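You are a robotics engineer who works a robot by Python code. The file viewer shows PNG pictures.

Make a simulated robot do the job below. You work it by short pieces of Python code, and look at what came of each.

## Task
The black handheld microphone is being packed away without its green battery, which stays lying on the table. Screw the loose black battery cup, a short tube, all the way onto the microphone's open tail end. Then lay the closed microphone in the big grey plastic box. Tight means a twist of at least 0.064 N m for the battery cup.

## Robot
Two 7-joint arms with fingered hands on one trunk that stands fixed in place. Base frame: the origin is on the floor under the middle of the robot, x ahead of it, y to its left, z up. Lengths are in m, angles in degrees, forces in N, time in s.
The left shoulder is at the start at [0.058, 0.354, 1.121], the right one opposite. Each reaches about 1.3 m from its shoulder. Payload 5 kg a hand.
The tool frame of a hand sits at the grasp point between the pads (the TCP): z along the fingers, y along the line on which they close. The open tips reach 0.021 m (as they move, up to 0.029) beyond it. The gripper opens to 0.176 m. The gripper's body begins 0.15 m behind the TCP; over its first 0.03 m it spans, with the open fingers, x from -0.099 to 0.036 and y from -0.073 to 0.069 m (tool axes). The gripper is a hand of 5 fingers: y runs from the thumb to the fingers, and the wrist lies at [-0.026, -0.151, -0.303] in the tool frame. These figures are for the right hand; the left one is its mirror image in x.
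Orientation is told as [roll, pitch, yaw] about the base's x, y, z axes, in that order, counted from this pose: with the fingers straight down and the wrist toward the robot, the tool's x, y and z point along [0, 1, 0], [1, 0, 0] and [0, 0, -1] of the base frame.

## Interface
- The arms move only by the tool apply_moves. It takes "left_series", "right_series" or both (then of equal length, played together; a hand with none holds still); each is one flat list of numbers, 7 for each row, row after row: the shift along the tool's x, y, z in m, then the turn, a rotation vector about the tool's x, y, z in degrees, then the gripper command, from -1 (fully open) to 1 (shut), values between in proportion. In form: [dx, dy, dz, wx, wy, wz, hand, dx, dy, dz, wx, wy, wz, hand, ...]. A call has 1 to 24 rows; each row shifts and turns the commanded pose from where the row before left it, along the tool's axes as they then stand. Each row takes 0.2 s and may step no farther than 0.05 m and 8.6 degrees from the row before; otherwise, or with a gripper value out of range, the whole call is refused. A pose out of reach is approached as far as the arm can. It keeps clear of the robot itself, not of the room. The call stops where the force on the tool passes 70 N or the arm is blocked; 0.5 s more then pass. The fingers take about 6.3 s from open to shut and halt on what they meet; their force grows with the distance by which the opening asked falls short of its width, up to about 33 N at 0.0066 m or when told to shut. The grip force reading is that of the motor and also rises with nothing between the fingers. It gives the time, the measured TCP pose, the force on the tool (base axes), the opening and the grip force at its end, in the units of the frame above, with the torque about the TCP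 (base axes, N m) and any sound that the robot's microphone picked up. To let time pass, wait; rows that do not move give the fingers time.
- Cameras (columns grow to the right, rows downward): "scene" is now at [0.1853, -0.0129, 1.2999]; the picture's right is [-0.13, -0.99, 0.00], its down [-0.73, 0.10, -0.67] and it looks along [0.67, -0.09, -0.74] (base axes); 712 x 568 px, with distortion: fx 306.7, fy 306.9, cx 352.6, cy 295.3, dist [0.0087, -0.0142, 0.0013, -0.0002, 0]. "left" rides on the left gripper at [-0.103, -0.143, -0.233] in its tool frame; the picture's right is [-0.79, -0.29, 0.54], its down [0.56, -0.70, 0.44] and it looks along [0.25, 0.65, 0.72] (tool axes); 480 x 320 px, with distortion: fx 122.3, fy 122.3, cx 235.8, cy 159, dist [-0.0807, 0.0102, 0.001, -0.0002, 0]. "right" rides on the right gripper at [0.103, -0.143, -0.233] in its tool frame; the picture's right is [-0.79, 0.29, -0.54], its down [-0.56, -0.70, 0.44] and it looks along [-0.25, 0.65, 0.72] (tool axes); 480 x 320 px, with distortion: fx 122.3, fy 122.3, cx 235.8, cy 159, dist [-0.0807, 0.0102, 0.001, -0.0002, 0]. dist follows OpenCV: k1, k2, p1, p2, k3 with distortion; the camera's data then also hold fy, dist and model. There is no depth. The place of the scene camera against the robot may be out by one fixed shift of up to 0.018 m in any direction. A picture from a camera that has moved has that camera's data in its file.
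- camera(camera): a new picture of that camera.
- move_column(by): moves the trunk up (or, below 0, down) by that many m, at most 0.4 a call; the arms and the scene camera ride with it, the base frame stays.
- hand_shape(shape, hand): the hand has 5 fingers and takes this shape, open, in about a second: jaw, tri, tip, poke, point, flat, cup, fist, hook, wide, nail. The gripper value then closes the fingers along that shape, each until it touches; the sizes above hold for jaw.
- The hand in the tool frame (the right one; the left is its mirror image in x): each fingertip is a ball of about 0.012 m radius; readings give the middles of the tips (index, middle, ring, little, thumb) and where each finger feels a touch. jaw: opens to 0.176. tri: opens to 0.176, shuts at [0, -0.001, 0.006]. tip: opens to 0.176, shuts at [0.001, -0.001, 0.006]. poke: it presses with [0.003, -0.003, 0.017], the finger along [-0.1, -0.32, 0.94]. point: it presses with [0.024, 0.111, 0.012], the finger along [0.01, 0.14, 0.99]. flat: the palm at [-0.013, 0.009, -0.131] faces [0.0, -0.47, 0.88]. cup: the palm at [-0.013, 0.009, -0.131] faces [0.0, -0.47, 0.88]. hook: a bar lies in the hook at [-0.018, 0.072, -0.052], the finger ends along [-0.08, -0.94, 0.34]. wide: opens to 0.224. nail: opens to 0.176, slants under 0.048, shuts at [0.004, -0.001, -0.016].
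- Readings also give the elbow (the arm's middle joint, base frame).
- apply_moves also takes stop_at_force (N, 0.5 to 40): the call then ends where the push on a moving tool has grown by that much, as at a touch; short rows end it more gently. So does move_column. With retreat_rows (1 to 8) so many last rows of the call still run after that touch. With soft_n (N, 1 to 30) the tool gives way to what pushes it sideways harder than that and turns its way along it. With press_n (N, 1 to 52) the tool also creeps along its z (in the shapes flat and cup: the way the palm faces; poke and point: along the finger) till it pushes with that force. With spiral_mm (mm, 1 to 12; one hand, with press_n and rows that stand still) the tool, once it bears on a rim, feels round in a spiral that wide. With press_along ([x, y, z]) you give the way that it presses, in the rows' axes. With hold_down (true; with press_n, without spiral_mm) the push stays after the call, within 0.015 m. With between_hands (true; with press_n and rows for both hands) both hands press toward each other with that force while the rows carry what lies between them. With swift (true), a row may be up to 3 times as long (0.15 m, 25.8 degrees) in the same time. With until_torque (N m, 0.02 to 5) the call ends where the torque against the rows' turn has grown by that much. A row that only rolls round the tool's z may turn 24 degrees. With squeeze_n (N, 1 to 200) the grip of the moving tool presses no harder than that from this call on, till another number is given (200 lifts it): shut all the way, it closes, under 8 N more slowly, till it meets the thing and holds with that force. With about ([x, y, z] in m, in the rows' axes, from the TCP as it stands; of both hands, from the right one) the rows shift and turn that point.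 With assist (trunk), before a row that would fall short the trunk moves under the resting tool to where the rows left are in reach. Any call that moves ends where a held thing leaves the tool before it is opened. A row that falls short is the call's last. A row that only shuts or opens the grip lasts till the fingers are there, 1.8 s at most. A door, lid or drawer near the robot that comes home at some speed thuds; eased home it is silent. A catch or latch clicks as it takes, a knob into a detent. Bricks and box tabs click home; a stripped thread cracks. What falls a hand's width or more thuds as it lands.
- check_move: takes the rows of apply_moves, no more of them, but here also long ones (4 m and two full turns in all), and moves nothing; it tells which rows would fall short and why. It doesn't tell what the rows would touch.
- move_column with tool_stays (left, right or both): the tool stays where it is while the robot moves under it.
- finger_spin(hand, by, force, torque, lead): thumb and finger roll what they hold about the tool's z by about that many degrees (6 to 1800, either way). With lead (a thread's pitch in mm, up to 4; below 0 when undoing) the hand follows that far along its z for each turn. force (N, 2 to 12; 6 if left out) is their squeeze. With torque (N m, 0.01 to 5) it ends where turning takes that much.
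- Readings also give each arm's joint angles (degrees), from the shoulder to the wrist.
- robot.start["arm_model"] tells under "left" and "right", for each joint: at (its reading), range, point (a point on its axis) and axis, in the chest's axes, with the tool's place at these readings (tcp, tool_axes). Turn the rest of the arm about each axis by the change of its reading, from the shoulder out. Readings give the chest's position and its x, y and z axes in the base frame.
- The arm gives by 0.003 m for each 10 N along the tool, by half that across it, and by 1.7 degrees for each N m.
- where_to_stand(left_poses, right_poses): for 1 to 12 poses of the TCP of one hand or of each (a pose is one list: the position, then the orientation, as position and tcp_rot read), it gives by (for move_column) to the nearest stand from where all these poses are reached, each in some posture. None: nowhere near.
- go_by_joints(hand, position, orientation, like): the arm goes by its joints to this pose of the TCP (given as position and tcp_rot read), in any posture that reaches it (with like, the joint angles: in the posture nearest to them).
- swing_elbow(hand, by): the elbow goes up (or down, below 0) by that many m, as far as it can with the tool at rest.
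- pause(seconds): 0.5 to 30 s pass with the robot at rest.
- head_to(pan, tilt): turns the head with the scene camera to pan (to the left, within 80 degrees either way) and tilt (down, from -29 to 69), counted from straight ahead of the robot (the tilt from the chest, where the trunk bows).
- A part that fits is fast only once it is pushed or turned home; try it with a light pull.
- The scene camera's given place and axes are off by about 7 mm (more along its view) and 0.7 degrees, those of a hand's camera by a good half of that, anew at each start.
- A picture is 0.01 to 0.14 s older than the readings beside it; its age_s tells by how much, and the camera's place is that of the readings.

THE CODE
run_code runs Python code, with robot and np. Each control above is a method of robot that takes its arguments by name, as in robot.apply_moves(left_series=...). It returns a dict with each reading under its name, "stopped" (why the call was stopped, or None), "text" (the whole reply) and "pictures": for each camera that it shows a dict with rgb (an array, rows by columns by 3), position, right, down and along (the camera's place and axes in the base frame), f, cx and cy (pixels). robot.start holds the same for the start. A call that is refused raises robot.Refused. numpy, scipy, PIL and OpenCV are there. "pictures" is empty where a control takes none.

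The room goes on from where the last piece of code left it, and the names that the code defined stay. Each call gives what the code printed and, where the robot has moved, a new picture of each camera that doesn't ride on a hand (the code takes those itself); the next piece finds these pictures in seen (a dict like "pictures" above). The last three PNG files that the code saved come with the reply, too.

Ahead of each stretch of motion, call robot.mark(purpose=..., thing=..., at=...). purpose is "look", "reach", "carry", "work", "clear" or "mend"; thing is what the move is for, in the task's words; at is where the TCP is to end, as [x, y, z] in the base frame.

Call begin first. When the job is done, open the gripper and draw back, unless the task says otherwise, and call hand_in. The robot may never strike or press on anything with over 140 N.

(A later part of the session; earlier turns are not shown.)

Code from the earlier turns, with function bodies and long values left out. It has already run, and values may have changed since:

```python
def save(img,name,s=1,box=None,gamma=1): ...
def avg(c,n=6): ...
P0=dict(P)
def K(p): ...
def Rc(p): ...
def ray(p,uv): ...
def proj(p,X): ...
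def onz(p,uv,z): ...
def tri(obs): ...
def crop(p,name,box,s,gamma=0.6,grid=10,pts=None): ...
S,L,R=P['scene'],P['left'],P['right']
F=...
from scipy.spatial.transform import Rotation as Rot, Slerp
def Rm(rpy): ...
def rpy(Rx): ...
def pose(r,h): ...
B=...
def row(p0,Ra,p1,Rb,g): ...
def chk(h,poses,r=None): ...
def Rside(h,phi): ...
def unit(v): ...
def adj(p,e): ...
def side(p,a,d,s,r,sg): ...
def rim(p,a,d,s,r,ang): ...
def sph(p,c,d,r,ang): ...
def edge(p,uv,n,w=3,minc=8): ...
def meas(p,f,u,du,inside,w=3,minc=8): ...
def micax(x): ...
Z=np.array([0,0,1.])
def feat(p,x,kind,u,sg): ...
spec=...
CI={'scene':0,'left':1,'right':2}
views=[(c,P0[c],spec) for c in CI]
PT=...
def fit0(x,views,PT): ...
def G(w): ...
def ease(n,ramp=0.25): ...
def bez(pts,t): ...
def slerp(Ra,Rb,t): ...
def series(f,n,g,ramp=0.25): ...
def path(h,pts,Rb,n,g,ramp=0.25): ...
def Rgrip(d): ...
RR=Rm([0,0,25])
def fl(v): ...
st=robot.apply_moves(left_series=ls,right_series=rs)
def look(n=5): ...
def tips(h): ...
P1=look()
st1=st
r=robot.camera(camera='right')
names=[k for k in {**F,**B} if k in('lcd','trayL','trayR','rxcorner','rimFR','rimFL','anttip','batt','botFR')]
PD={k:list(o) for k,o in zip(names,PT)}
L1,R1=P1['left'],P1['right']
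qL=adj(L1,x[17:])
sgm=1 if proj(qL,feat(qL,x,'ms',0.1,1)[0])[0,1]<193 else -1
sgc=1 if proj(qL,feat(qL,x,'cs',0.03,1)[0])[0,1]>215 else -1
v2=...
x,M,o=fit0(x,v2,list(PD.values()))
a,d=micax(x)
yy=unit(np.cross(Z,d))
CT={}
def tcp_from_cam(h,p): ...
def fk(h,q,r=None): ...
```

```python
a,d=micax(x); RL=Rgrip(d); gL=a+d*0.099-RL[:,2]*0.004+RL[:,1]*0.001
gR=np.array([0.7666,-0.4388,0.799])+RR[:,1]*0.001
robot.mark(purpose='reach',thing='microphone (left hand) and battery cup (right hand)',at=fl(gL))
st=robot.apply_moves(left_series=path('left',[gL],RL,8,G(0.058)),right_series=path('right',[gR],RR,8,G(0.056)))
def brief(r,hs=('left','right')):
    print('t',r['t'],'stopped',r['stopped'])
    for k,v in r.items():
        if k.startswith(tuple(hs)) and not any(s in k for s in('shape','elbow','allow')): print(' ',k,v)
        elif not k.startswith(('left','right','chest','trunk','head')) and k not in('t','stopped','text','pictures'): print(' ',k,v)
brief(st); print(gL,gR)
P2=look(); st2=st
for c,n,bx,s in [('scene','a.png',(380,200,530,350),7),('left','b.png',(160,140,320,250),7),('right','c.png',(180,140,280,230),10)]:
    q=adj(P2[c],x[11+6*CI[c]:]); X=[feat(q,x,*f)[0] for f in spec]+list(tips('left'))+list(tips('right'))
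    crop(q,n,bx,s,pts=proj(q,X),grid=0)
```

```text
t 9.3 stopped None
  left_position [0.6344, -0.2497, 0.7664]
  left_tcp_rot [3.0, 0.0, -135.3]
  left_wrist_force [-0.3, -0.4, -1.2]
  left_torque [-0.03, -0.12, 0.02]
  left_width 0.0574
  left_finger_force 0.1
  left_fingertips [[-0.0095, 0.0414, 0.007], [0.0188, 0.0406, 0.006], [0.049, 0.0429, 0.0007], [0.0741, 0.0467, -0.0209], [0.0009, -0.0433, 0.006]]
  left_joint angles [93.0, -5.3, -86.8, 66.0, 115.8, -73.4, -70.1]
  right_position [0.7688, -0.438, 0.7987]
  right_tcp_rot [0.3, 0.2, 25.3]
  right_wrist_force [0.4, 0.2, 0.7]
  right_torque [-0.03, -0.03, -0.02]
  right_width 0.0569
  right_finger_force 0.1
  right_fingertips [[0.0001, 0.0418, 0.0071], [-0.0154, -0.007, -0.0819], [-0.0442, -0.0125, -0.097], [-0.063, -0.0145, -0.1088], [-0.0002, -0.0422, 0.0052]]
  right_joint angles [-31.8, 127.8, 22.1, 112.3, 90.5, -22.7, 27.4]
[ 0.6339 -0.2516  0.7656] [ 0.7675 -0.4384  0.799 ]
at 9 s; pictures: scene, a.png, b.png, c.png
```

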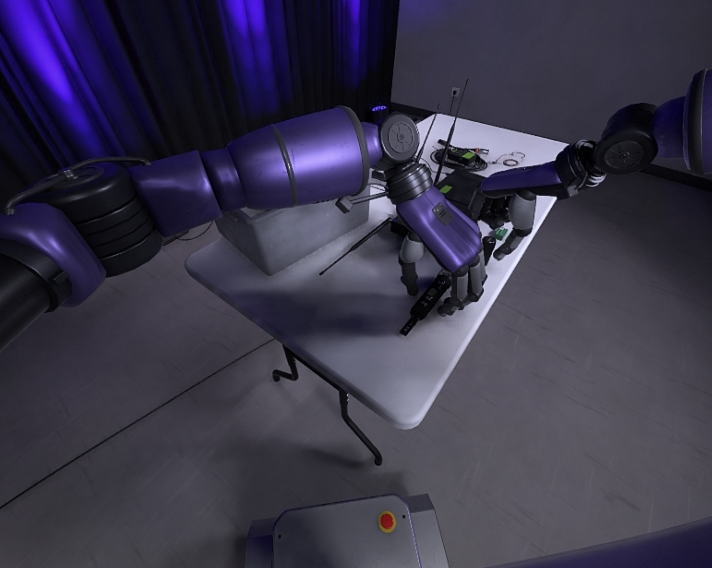

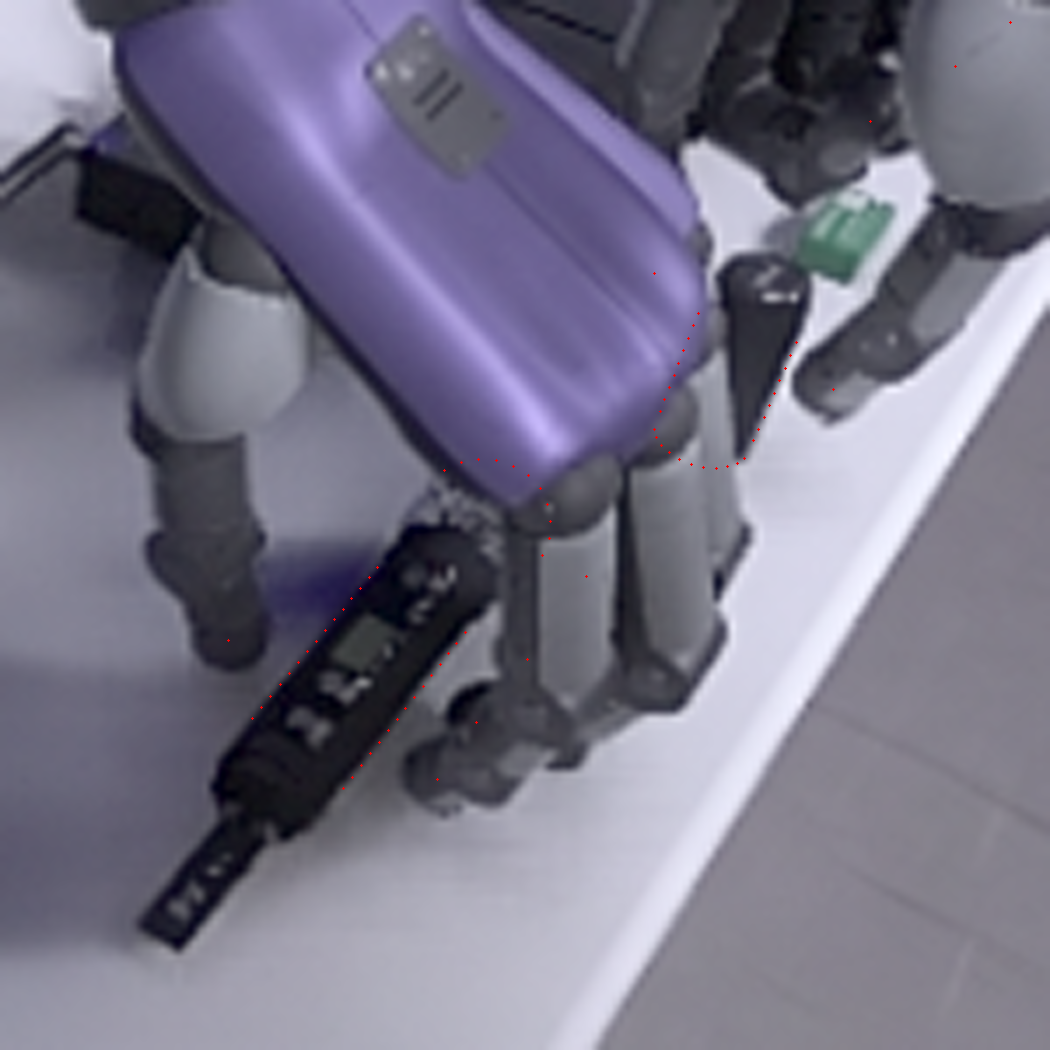

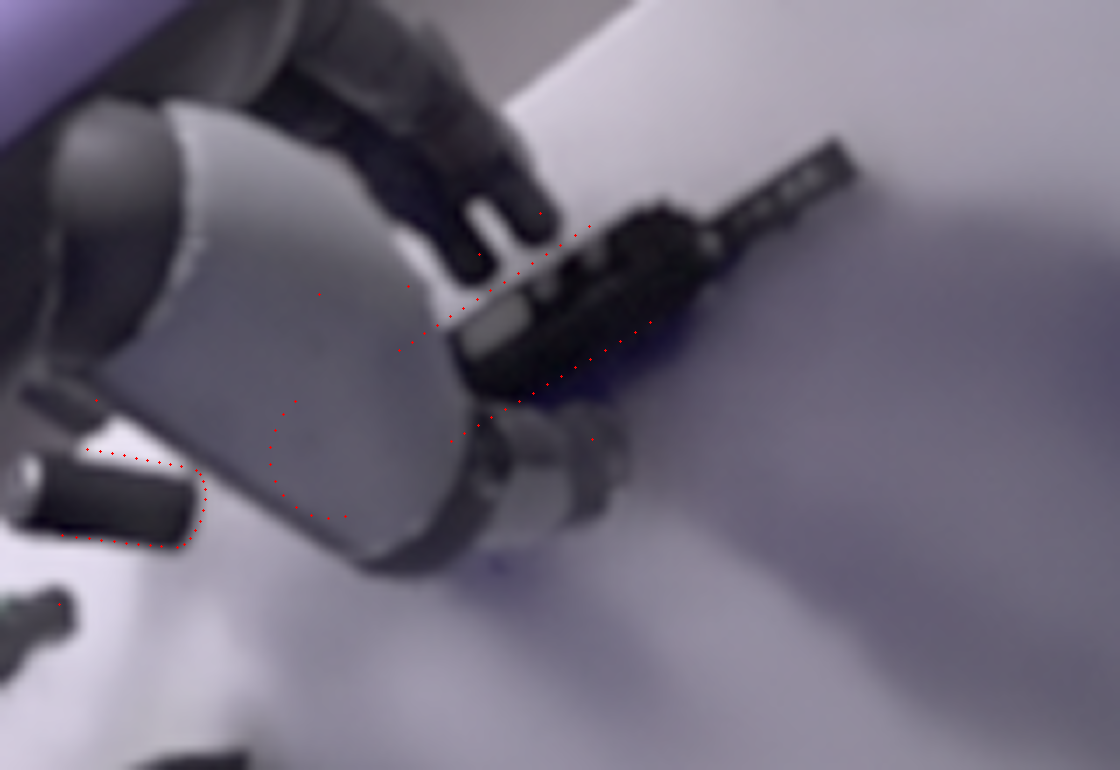

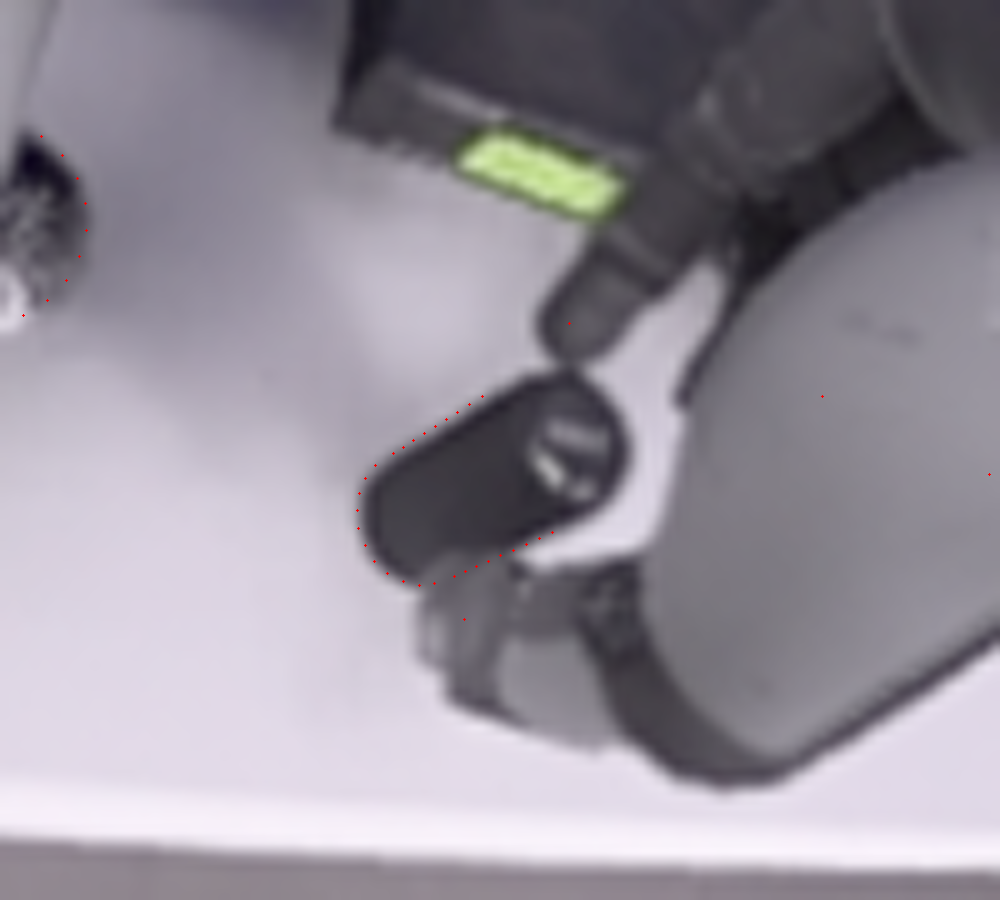

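```python
for h in('left','right'):
    T=[];Rs=[]
    for s_,PP in[(robot.start,P0),(st1,P1),(st2,P2)]:
        p,Rx=pose(s_,h); T.append(Rx.T@(PP[h]['position']-p)); Rs.append(Rx.T@Rc(PP[h]))
    Rmean=Rot.from_matrix(Rs).mean(); print(np.array(T),(Rmean.inv()*Rot.from_matrix(Rs)).as_rotvec(degrees=True),Rmean.as_matrix().T)
    CT[h]=(np.array([0.103*(1 if h=='right' else -1),-0.143,-0.233]),Rmean.as_matrix())
Mx=np.diag([-1,1,1.]); Rsym=Rot.from_matrix([CT['right'][1],Mx@CT['left'][1]@Mx]).mean().as_matrix()
CT['right']=(CT['right'][0],Rsym); CT['left']=(CT['left'][0],Mx@Rsym@Mx)
def retool(PP,s_):
    for h in('left','right'):
        p,Rx=pose(s_,h); PP[h].setdefault('given',(PP[h]['position'],Rc(PP[h])))
        PP[h]['position']=p+Rx@CT[h][0]; PP[h]['right'],PP[h]['down'],PP[h]['along']=(Rx@CT[h][1]).T
for s_,PP in[(robot.start,P0),(st1,P1),(st2,P2)]: retool(PP,s_)
L2,R2=P2['left'],P2['right']
qR=adj(R2,x[23:]); sgu=1 if proj(qR,feat(qR,x,'cs',0.03,1)[0])[0,1]<189 else -1
v3=v2+[('left',L2,[('ms',u,sgm) for u in (0.133,0.137,0.141)]+[('cs',u,sg) for u in np.arange(0.008,0.06,0.008) for sg in(1,-1)]+[('cr',u,0) for u in range(-25,26,25)]),
 ('right',R2,[('cs',u,sgu) for u in np.arange(0.006,0.06,0.008)]+[('cs',u,-sgu) for u in (0.05,0.055,0.06)]+[('cr',u,0) for u in range(-50,51,25)])]
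x,M,o=fit0(x,v3,list(PD.values()))
print(x[:11],np.degrees(x[3:5])); print(x[11:].reshape(3,6)); print(np.sqrt(np.diag(np.linalg.inv(o.jac.T@o.jac)))[:11], np.std(o.fun))
a,d=micax(x)
p,Rx=pose(st,'left'); print('mic in left',Rx.T@(a+d*0.099-p),Rx.T@d)
p,Rx=pose(st,'right'); print('cup base in right',Rx.T@(np.array([x[7],x[8],x[10]])-p))
for c,n,bx,s in [('scene','a.png',(380,200,530,350),7),('left','b.png',(160,140,320,250),7),('right','c.png',(180,140,280,230),10)]:
    q=adj(P2[c],x[11+6*CI[c]:]); X=[feat(q,x,*f)[0] for f in spec]+list(tips('left'))+list(tips('right'))
    for T in list(tips('left')[[0,1,4]])+list(tips('right')[[0,4]]): X+=[sph(q,T,Z,0.012,t) for t in range(0,360,20)]
    crop(q,n,bx,s,pts=proj(q,X),grid=0)
```

```text
[[-0.1024 -0.1402 -0.2326]
 [-0.1049 -0.1433 -0.2326]
 [-0.1018 -0.1437 -0.2317]] [[-0.0593 -0.0208 -0.0908]
 [ 0.05   -0.0609  0.038 ]
 [ 0.0093  0.0817  0.0529]] [[-0.7907 -0.2865  0.541 ]
 [ 0.5574 -0.7025  0.4425]
 [ 0.2533  0.6514  0.7152]]
[[ 0.1031 -0.1426 -0.2349]
 [ 0.1026 -0.1418 -0.2336]
 [ 0.1036 -0.1439 -0.2325]] [[-0.0585 -0.0752  0.0407]
 [ 0.0242 -0.0313 -0.0716]
 [ 0.0344  0.1065  0.0309]] [[-0.7905  0.2865 -0.5414]
 [-0.5572 -0.7033  0.4414]
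 [-0.2543  0.6506  0.7156]]
[ 0.703  -0.3229  0.7672  2.3468 -0.0575  0.0184  0.0234  0.7654 -0.4394  0.0178  0.7418] [134.4634  -3.2924]
[[ 0.0032  0.0023  0.0015  0.001  -0.0035 -0.0056]
 [ 0.0012 -0.0032  0.0035  0.0006  0.0005  0.0009]
 [ 0.0022 -0.0006 -0.0003 -0.0025  0.0034 -0.0044]]
[0.001  0.0011 0.0027 0.0041 0.0066 0.0001 0.0004 0.0013 0.0012 0.0001 0.0027] 0.6833757263843534
mic in left [0.0012 0.0023 0.0049] [-1.     -0.0041  0.0051]
cup base in right [-0.0001 -0.0035  0.0569]
at 9 s; pictures: a.png, b.png, c.png
```

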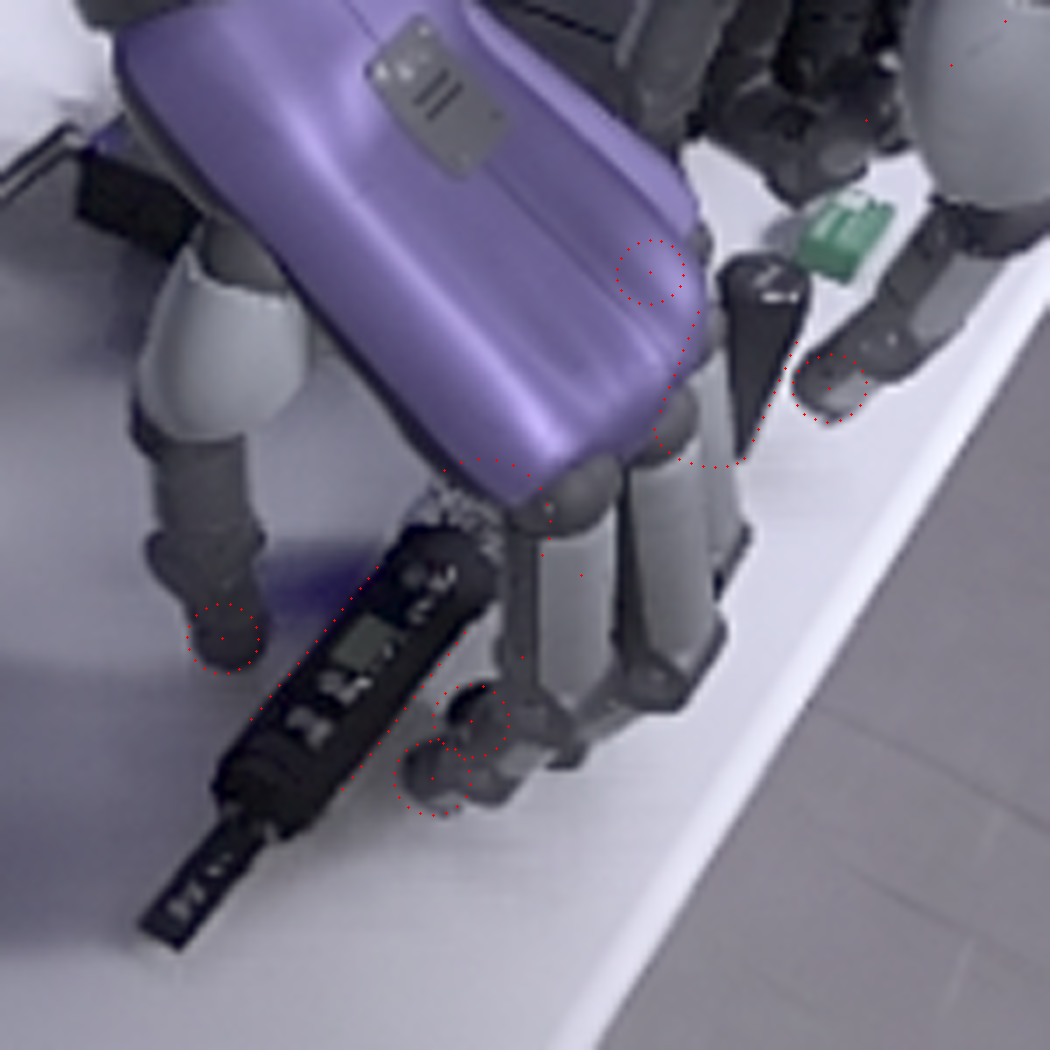

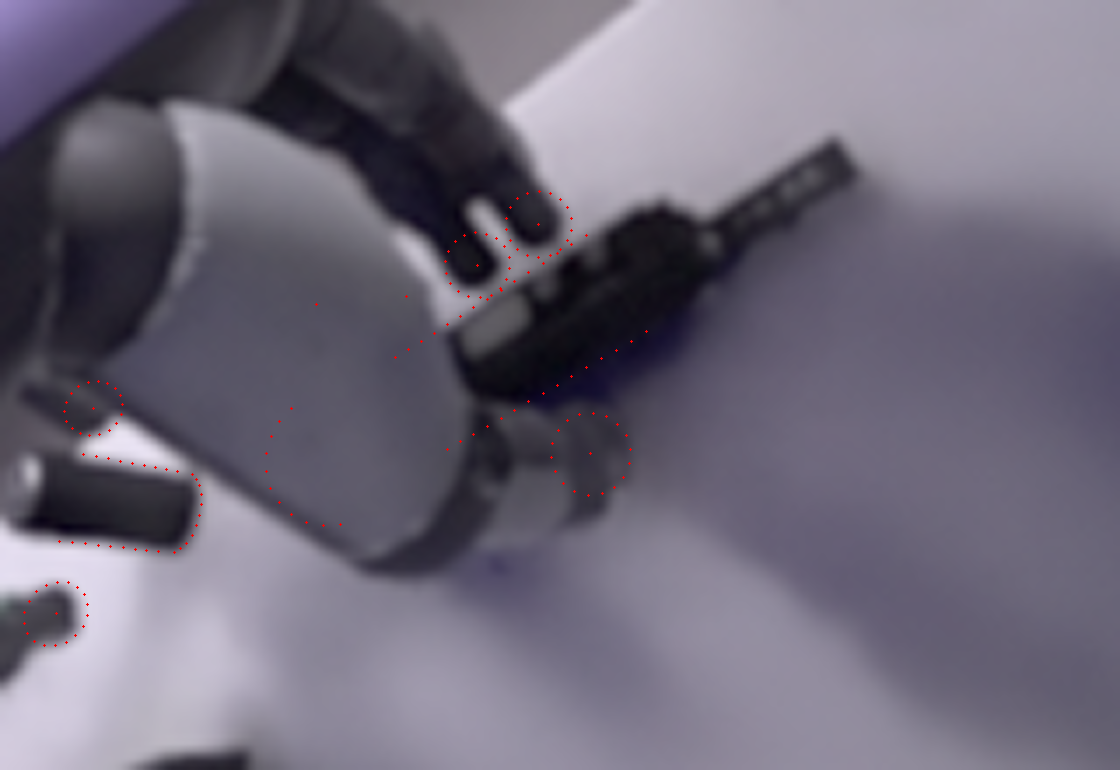

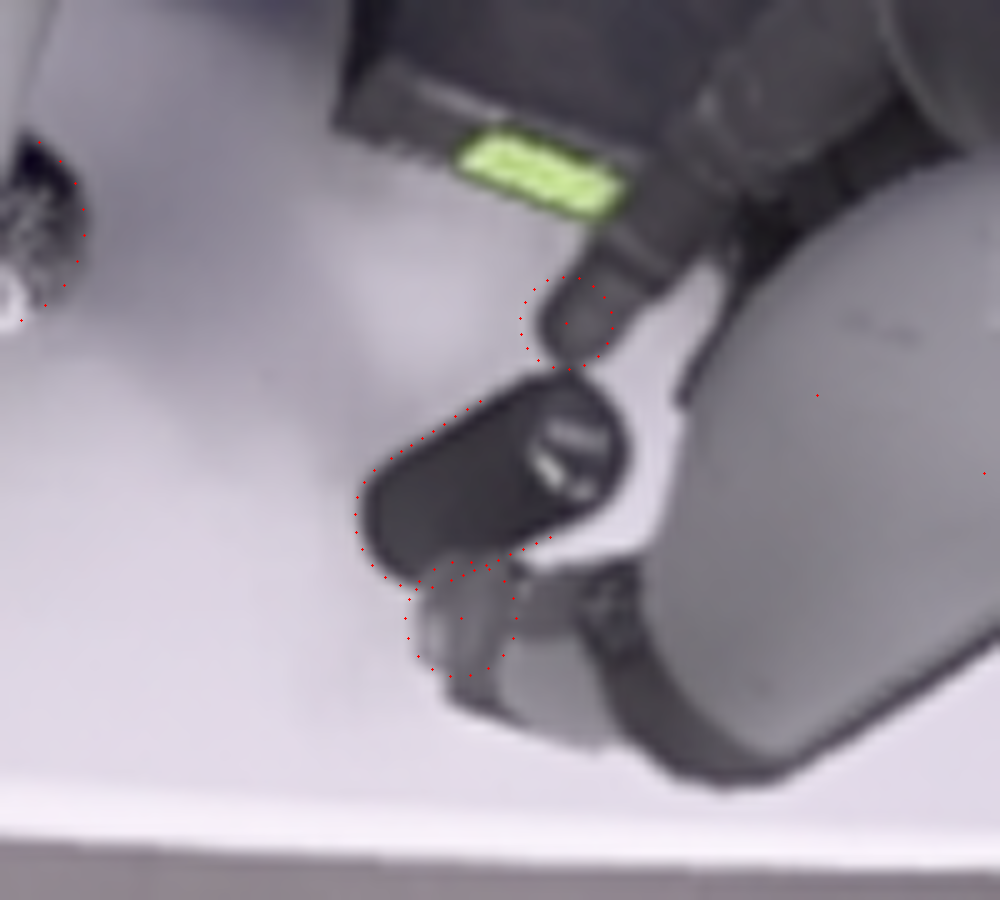

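```python
robot.mark(purpose='reach',thing='microphone',at=fl(gL))
st=robot.apply_moves(left_series=[0,0.002,0.0005,0,0,0,1, 0,0,0,0,0,0,1, 0,0,0,0,0,0,1, 0,0,0,0,0,0,1, 0,0,0,0,0,0,1],squeeze_n=28); brief(st,('left',))
robot.mark(purpose='reach',thing='battery cup',at=fl(gR))
st=robot.apply_moves(right_series=[-0.0004,-0.0024,0,0,0,0,1, 0,0,0,0,0,0,1, 0,0,0,0,0,0,1, 0,0,0,0,0,0,1, 0,0,0,0,0,0,1],squeeze_n=12); brief(st)
P3=look(); st3=st; retool(P3,st)
for c,n,bx,s in [('scene','a.png',(380,200,530,350),7),('left','b.png',(150,140,310,250),7),('right','c.png',(180,140,280,230),10)]:
    q=adj(P3[c],x[11+6*CI[c]:]); X=[feat(q,x,*f)[0] for f in spec]+list(tips('left'))+list(tips('right'))
    crop(q,n,bx,s,pts=proj(q,X),grid=0)
```

```text
t 10.7 stopped None
  left_position [0.6328, -0.2529, 0.7652]
  left_tcp_rot [3.0, 0.0, -135.3]
  left_wrist_force [0.1, 0.2, 0.3]
  left_mean force [-0.21, -0.07, 0.16]
  left_torque [0.0, 0.02, 0.04]
  left_width 0.0332
  left_finger_force 19.5
  left_fingertips [[-0.0102, 0.0264, 0.0062], [0.0189, 0.028, 0.0075], [0.0482, 0.0258, 0.0009], [0.0742, 0.0261, -0.0214], [-0.0007, -0.0348, 0.005]]
  left_touch [[-0.0099, 0.0146, 0.007], None, None, None, [0.0002, -0.0219, 0.0051]]
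  left_joint angles [92.9, -5.4, -86.8, 66.1, 115.7, -73.3, -70.0]
t 12.2 stopped None
  left_position [0.633, -0.2528, 0.765]
  left_tcp_rot [3.0, 0.0, -135.3]
  left_wrist_force [0.3, -0.7, 0.2]
  left_mean force [-0.2, -0.1, -0.07]
  left_torque [-0.01, -0.02, -0.03]
  left_width 0.0299
  left_finger_force 28.0
  left_fingertips [[-0.0101, 0.0276, 0.0074], [0.0194, 0.0265, 0.0074], [0.0484, 0.0234, 0.0011], [0.0754, 0.0255, -0.0205], [-0.0011, -0.0302, 0.005]]
  left_touch [[-0.011, 0.0174, 0.0068], [0.0194, 0.0161, 0.0068], [0.0466, 0.0139, 0.0008], None, [-0.0008, -0.0201, 0.0051]]
  left_joint angles [92.9, -5.4, -86.8, 66.0, 115.7, -73.3, -70.0]
  right_position [0.7668, -0.4397, 0.7985]
  right_tcp_rot [0.3, 0.2, 25.3]
  right_wrist_force [-0.8, -1.4, -0.5]
  right_mean force [0.04, 0.0, 0.0]
  right_torque [-0.01, 0.0, 0.03]
  right_width 0.0346
  right_finger_force 11.5
  right_fingertips [[0.0013, 0.0283, 0.0069], [-0.0153, -0.0075, -0.0858], [-0.0449, -0.0125, -0.1008], [-0.0625, -0.0138, -0.1124], [-0.0003, -0.0311, 0.0052]]
  right_touch [[0.0018, 0.0179, 0.0075], None, None, None, [0.001, -0.0196, 0.0046]]
  right_joint angles [-31.5, 127.5, 21.9, 112.6, 90.3, -22.7, 27.4]
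at 12 s; pictures: scene, a.png, b.png, c.png
```

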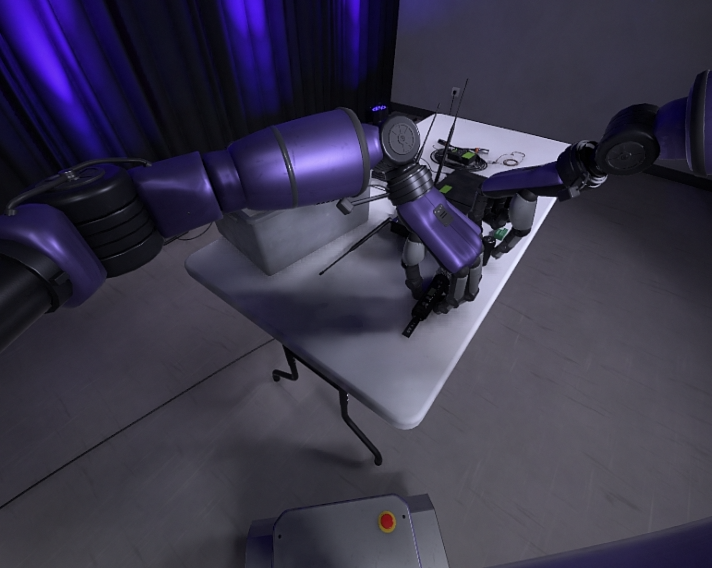

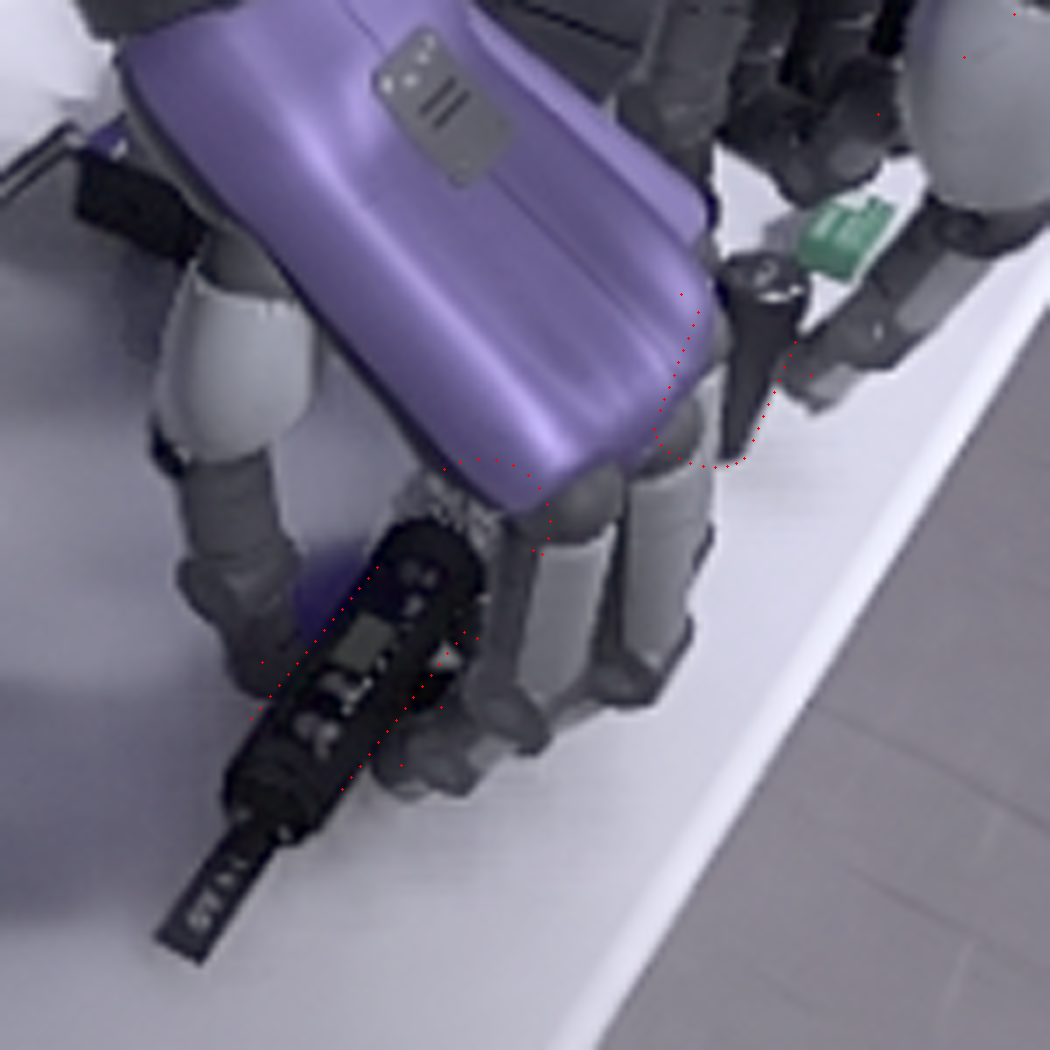

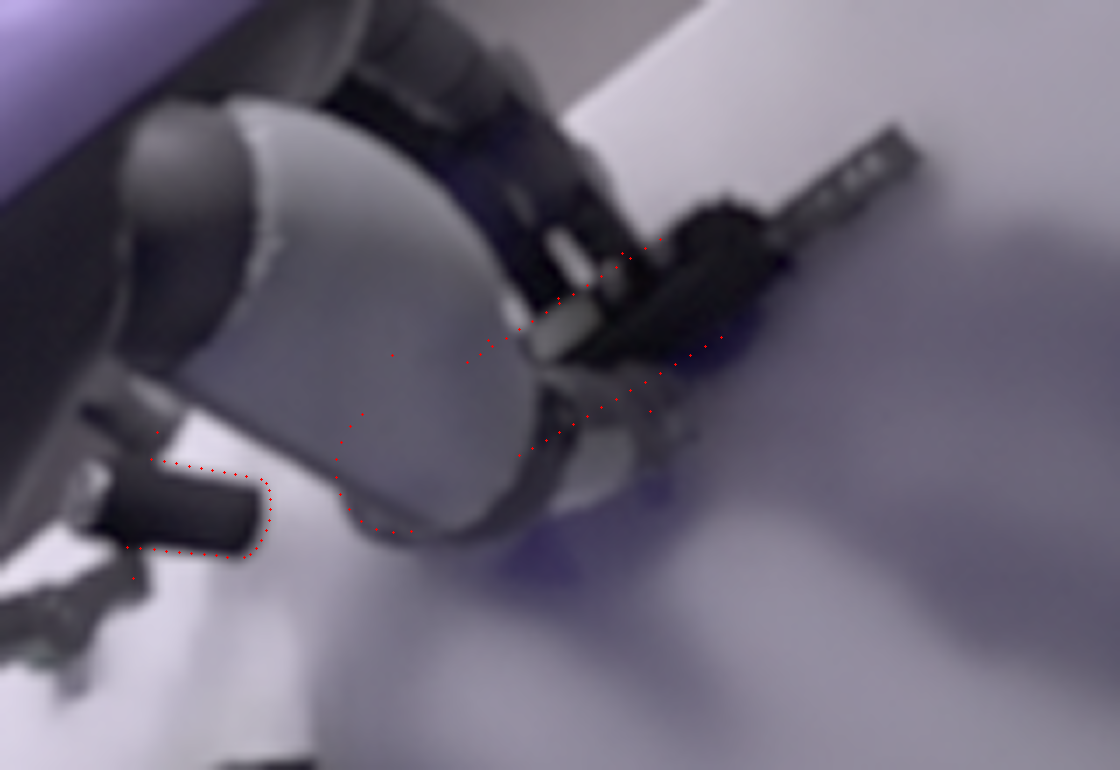

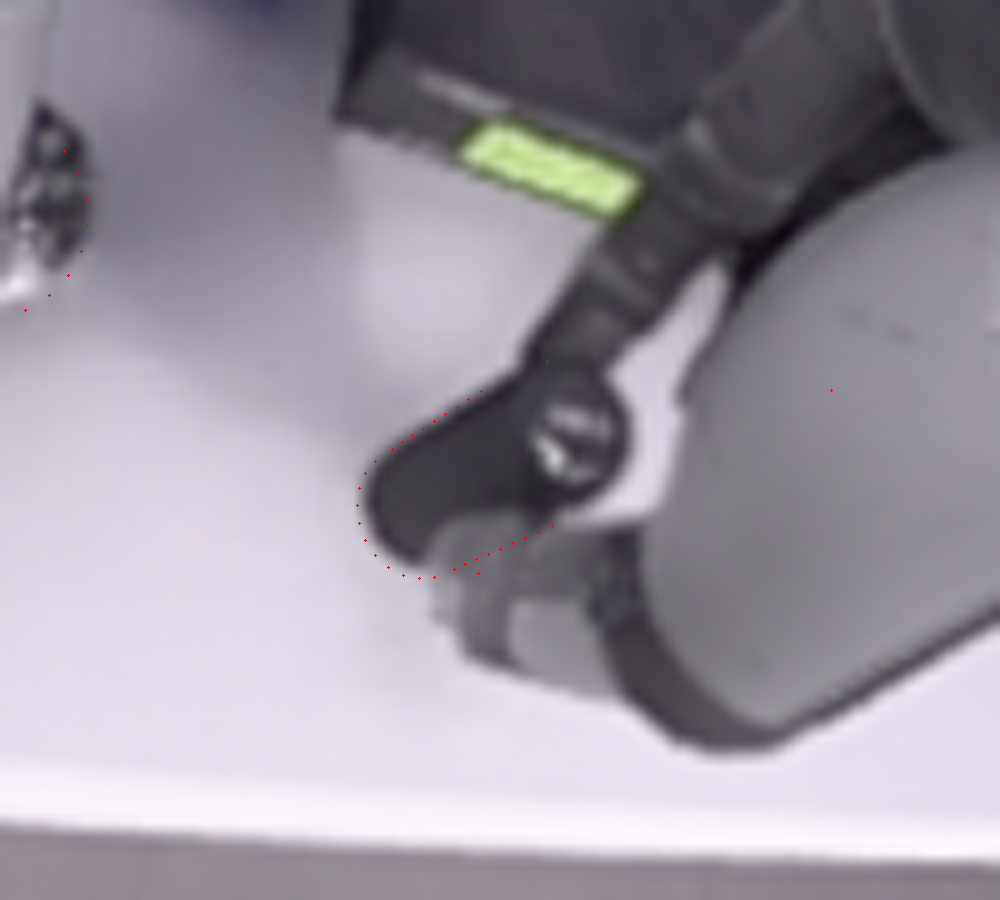

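```python
E={c:x[11+6*CI[c]:17+6*CI[c]].copy() for c in CI}
qs,ql=adj(P3['scene'],E['scene']),adj(P3['left'],E['left'])
def px(b,s,u,v): return (b[0]+u/s-.5,b[1]+v/s-.5)
p,Rx=pose(st,'left'); out=[]
for us,ul in [((153,938),(922,157)),((200,966),(894,121)),((365,643),(564,325))]:
    X,e=tri([(qs,px((380,200),7,*us)),(ql,px((150,140),7,*ul))]); out.append(Rx.T@(X-p)); print(out[-1],e)
dT=unit([-1,0.075,0.005])   # tail direction in the left tool frame
def align(u,v):
    w=np.cross(u,v); return Rot.from_rotvec(unit(w)*np.arctan2(np.linalg.norm(w),u@v)).as_matrix()
RA=Rside('left',-95); RA=align(RA@dT,Z)@RA
AL=np.array([0.545,-0.135,0.915])
AR=AL+RA@np.array([0,-0.002,0.005])+[0,0,0.112+0.057+0.02]; RB=Rm([0,0,60])
pl,Rl=pose(st,'left'); pr,Rr=pose(st,'right')
def sm(t,a,b): t=np.clip((t-a)/(b-a),0,1); return t*t*(3-2*t)
def lin(t,a,b,k=0.15):
    T=ease(200,k); return float(np.interp(np.clip((t-a)/(b-a),0,1),np.linspace(0,1,201),T))
fL=lambda t:(bez([pl,pl+[0,0,0.17],AL+[0.0,-0.05,0.02],AL],lin(t,0,1,0.25)),slerp(Rl,RA,lin(t,0.1,1,0.13)))
fR=lambda t:(bez([pr,pr+[0,0,0.2],AR+[0.1,-0.25,0.03],AR],lin(t,0,1,0.25)),slerp(Rr,RB,lin(t,0.12,1)))
ls=series(fL,24,1,0); rs=series(fR,24,1,0)
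print(robot.check_move(left_series=ls,right_series=rs)['text'])
def ik(h,q,p,Rx):
    q=np.array(q,float)
    for it in range(8):
        def err(q):
            a,b,_=fk(h,q); return np.r_[p-a,0.3*Rot.from_matrix(Rx@b.T).as_rotvec()]
        e=err(q); J=np.array([(err(q+np.eye(7)[i]*0.01)-e)/0.01 for i in range(7)]).T
        q-=J.T@np.linalg.solve(J@J.T+1e-8*np.eye(6),e)
    return q
bc=np.array([0.999,0.058]); bu=unit([0.222,-0.296]); bv=np.array([-bu[1],bu[0]])
def boxd(X):
    X=np.atleast_2d(X); u=np.abs((X[:,:2]-bc)@bu)-0.197; v=np.abs((X[:,:2]-bc)@bv)-0.145; w=X[:,2]-0.925
    return np.linalg.norm(np.clip(np.c_[u,v,w],0,None),axis=1)
HP=np.array([[0,0,0],[-0.03,0.04,-0.06],[-0.03,0,-0.15],[-0.026,-0.1,-0.24],[-0.026,-0.151,-0.303],[0.103,-0.143,-0.233]])
qa,qb=st['left_joint angles'],st['right_joint angles']
for t in np.linspace(0,1,13):
    (p,Rx),(p2,Ry)=fL(t),fR(t); qa=ik('left',qa,p,Rx); qb=ik('right',qb,p2,Ry); J=fk('left',qa)[2]
    A=(HP*[-1,1,1])@Rx.T+p; Bq=HP@Ry.T+p2; fa=np.linspace(J[3],J[5],6)
    print(round(t,2),qa.round(),J[3].round(2),qb.round(),'box',boxd(np.r_[A,fa]).min().round(3),'hands',np.linalg.norm(A[:,None]-Bq,axis=2).min().round(3),'head z',(p-Rx@dT*0.1)[2].round(3))
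```

```text
[-0.1131 -0.0021  0.0107] [array([ 0.1, -0.1]), array([0.2, 0. ])]
[-0.1126  0.0147  0.0113] [array([ 0.2, -0.1]), array([0.2, 0. ])]
[ 0.0075 -0.0005 -0.0178] [array([-0.1,  0.1]), array([-0.1, -0. ])]
every row is in reach
left fingertips at the last pose, as now bent (base frame): [[0.571, -0.143, 0.926], [0.572, -0.143, 0.896], [0.573, -0.137, 0.868], [0.578, -0.116, 0.841], [0.515, -0.136, 0.913]]
right fingertips at the last pose, as now bent (base frame): [[0.555, -0.114, 1.094], [0.551, -0.152, 1.187], [0.573, -0.171, 1.202], [0.589, -0.182, 1.213], [0.526, -0.165, 1.096]]
0.0 [ 92.  -6. -87.  63. 116. -74. -72.] [0.55 0.26 1.07] [-34. 128.  23. 110.  94. -23.  24.] box 0.202 hands 0.19 head z 0.771
0.08 [ 93.  -6. -86.  63. 117. -75. -72.] [0.55 0.26 1.07] [-33. 128.  24. 110.  95. -24.  23.] box 0.206 hands 0.191 head z 0.78
0.17 [ 93.  -6. -85.  63. 118. -75. -70.] [0.55 0.27 1.08] [-31. 127.  25. 110.  99. -27.  19.] box 0.211 hands 0.198 head z 0.804
0.25 [ 92.  -2. -81.  65. 123. -73. -63.] [0.55 0.3  1.07] [-28. 125.  28. 110. 106. -33.  11.] box 0.193 hands 0.188 head z 0.83
0.33 [ 89.   4. -78.  70. 128. -68. -53.] [0.55 0.35 1.04] [-24. 123.  32. 110. 112. -39.   4.] box 0.166 hands 0.18 head z 0.851
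0.42 [ 85.  10. -76.  78. 131. -59. -44.] [0.54 0.41 1.01] [-21. 123.  35. 111. 116. -44.   0.] box 0.143 hands 0.179 head z 0.86
0.5 [ 80.  17. -74.  87. 133. -49. -35.] [0.52 0.47 0.98] [-18. 122.  37. 112. 120. -48.  -2.] box 0.12 hands 0.185 head z 0.861
0.58 [ 75.  24. -74.  97. 135. -36. -27.] [0.49 0.52 0.94] [-16. 123.  40. 114. 123. -50.  -2.] box 0.101 hands 0.196 head z 0.855
0.67 [ 71.  30. -75. 106. 136. -22. -19.] [0.46 0.58 0.92] [-15. 125.  43. 117. 126. -51.  -2.] box 0.133 hands 0.207 head z 0.845
0.75 [ 67.  35. -78. 115. 136.  -7. -12.] [0.43 0.62 0.9 ] [-15. 129.  47. 120. 128. -49.   0.] box 0.182 hands 0.207 head z 0.833
0.83 [ 65.  39. -82. 122. 139.   9.  -7.] [0.4  0.64 0.9 ] [-15. 133.  50. 122. 130. -46.   2.] box 0.211 hands 0.195 head z 0.823
0.92 [ 62.  39. -85. 128. 143.  25.  -5.] [0.39 0.64 0.88] [-17. 136.  52. 123. 132. -44.   2.] box 0.226 hands 0.19 head z 0.816
1.0 [ 60.  39. -85. 130. 145.  31.  -5.] [0.38 0.64 0.87] [-17. 137.  53. 123. 132. -43.   2.] box 0.234 hands 0.189 head z 0.815
at 12 s; pictures: scene
```

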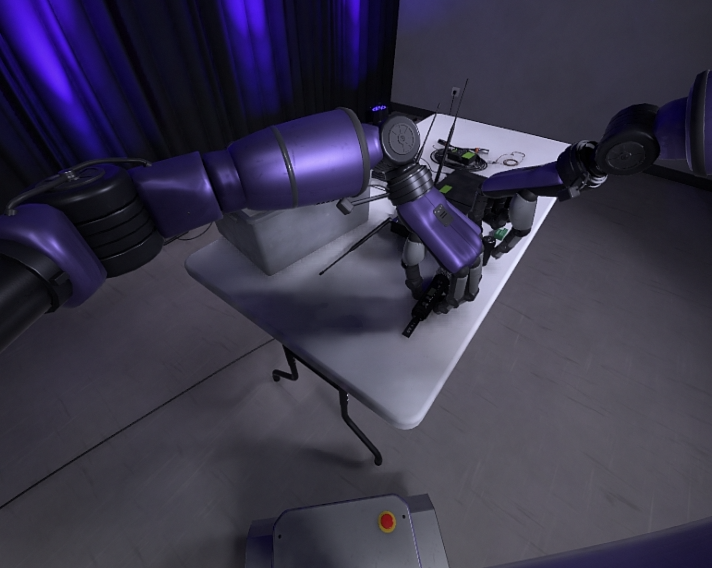

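```python
dT=unit([-1,0.07,0.01]); cT=np.array([0,-0.0015,0.0025])
RA=Rside('left',-92); RA=align(RA@dT,Z)@RA
AR=AL+RA@cT+[0,0,0.113+0.057+0.022]
fL=lambda t:(bez([pl,pl+[0,0,0.18],AL+[-0.05,-0.07,0.03],AL],lin(t,0,1,0.25)),slerp(Rl,RA,lin(t,0.1,1,0.12)))
fR=lambda t:(bez([pr,pr+[0,0,0.2],AR+[0.08,-0.25,0.04],AR],lin(t,0,1,0.25)),slerp(Rr,RB,lin(t,0.12,1)))
qa=st['left_joint angles']; mb=mh=mc=9
for t in np.linspace(0,1,25):
    (p,Rx),(p2,Ry)=fL(t),fR(t); qa=ik('left',qa,p,Rx); J=fk('left',qa)[2]
    A=(HP*[-1,1,1])@Rx.T+p; Bq=HP@Ry.T+p2; fa=np.linspace(J[3],J[5],6)
    mb=min(mb,boxd(np.r_[A,fa]).min()); mh=min(mh,np.linalg.norm(A[:,None]-Bq,axis=2).min())
    mc=min(mc,np.linalg.norm(p+Rx@np.array([-0.113,0.006,0.011])-(p2+Ry[:,2]*0.057)))
print(mb,mh,mc)
ls=series(fL,24,1,0); rs=series(fR,24,1,0)
tx=robot.check_move(left_series=ls,right_series=rs)['text']; print(tx)
if mb>0.12 and mh>0.15 and mc>0.02 and tx.startswith('every'):
    robot.mark(purpose='carry',thing='microphone (tail up) and battery cup (over the tail)',at=fl(AL))
    st=robot.apply_moves(left_series=ls,right_series=rs); print(st['text']); print(AL,rpy(RA),AR)
    P4=look(); st4=st; retool(P4,st)
    crop(P4['scene'],'a.png',(320,150,520,350),5,grid=0)
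    crop(P4['left'],'b.png',(0,0,480,320),2.5,grid=0)
    crop(P4['right'],'c.png',(0,0,480,320),2.5,grid=0)
```

```text
0.12623864088987338 0.17732217872738779 0.022895422418011794
every row is in reach
left fingertips at the last pose, as now bent (base frame): [[0.571, -0.142, 0.926], [0.572, -0.142, 0.896], [0.572, -0.136, 0.868], [0.576, -0.115, 0.841], [0.515, -0.137, 0.914]]
right fingertips at the last pose, as now bent (base frame): [[0.556, -0.111, 1.097], [0.552, -0.149, 1.19], [0.574, -0.169, 1.205], [0.59, -0.18, 1.216], [0.527, -0.163, 1.099]]
t: 17.6
left_position: [0.5447, -0.1336, 0.9144]
left_tcp_rot: [-90.4, -4.0, -2.5]
left_wrist_force: [-0.6, -0.2, -2.6]
left_torque: [-0.02, 0.02, 0.0]
left_width: 0.0288
left_finger_force: 27.8
left_shape: jaw
left_fingertips: [[-0.0098, 0.0269, 0.0073], [0.0194, 0.0265, 0.0074], [0.0486, 0.0246, 0.0003], [0.0754, 0.0255, -0.0205], [0.0001, -0.0307, 0.0057]]
left_touch: [[-0.0102, 0.0169, 0.0075], [0.0194, 0.0164, 0.0067], [0.0482, 0.0145, 0.0002], -, [0.0001, -0.0201, 0.0056]]
left_joint angles: [56.2, 38.5, -82.5, 133.0, 147.5, 34.2, -11.8]
left_elbow: [0.3627, 0.6367, 0.8452]
right_position: [0.542, -0.1365, 1.1033]
right_tcp_rot: [-0.3, -0.2, 60.0]
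right_wrist_force: [-1.3, 0.0, -0.7]
right_torque: [0.05, -0.08, -0.03]
right_width: 0.0322
right_finger_force: 11.8
right_shape: tip
right_fingertips: [[0.0013, 0.0283, 0.0069], [-0.0144, -0.0033, -0.1026], [-0.0437, -0.0075, -0.115], [-0.065, -0.0099, -0.1234], [0.0006, -0.0299, 0.0053]]
right_touch: [[0.0023, 0.0186, 0.0071], -, -, -, [0.0013, -0.0191, 0.0054]]
right_joint angles: [-15.5, 136.6, 54.1, 125.1, 131.3, -43.2, 4.2]
right_elbow: [0.2328, -0.6773, 1.4624]
left joints allow a turn about the tool's z of: [20.0, -20.0]
right joints allow a turn about the tool's z of: [60.0, -80.0]
trunk travel left (down, up): [-0.282, 0.519]
chest position: [0.0539, 0.0006, 1.1235]
chest axes: [[0.9866, 0.0, -0.1635], [0.0, 1.0, 0.0001], [0.1635, -0.0001, 0.9866]]
head pan, tilt: [-7.5, 46.9]
[ 0.545 -0.135  0.915] [-90.5729  -4.004   -1.98  ] [ 0.5434 -0.1374  1.1069]
at 18 s; pictures: scene, a.png, b.png, c.png
```

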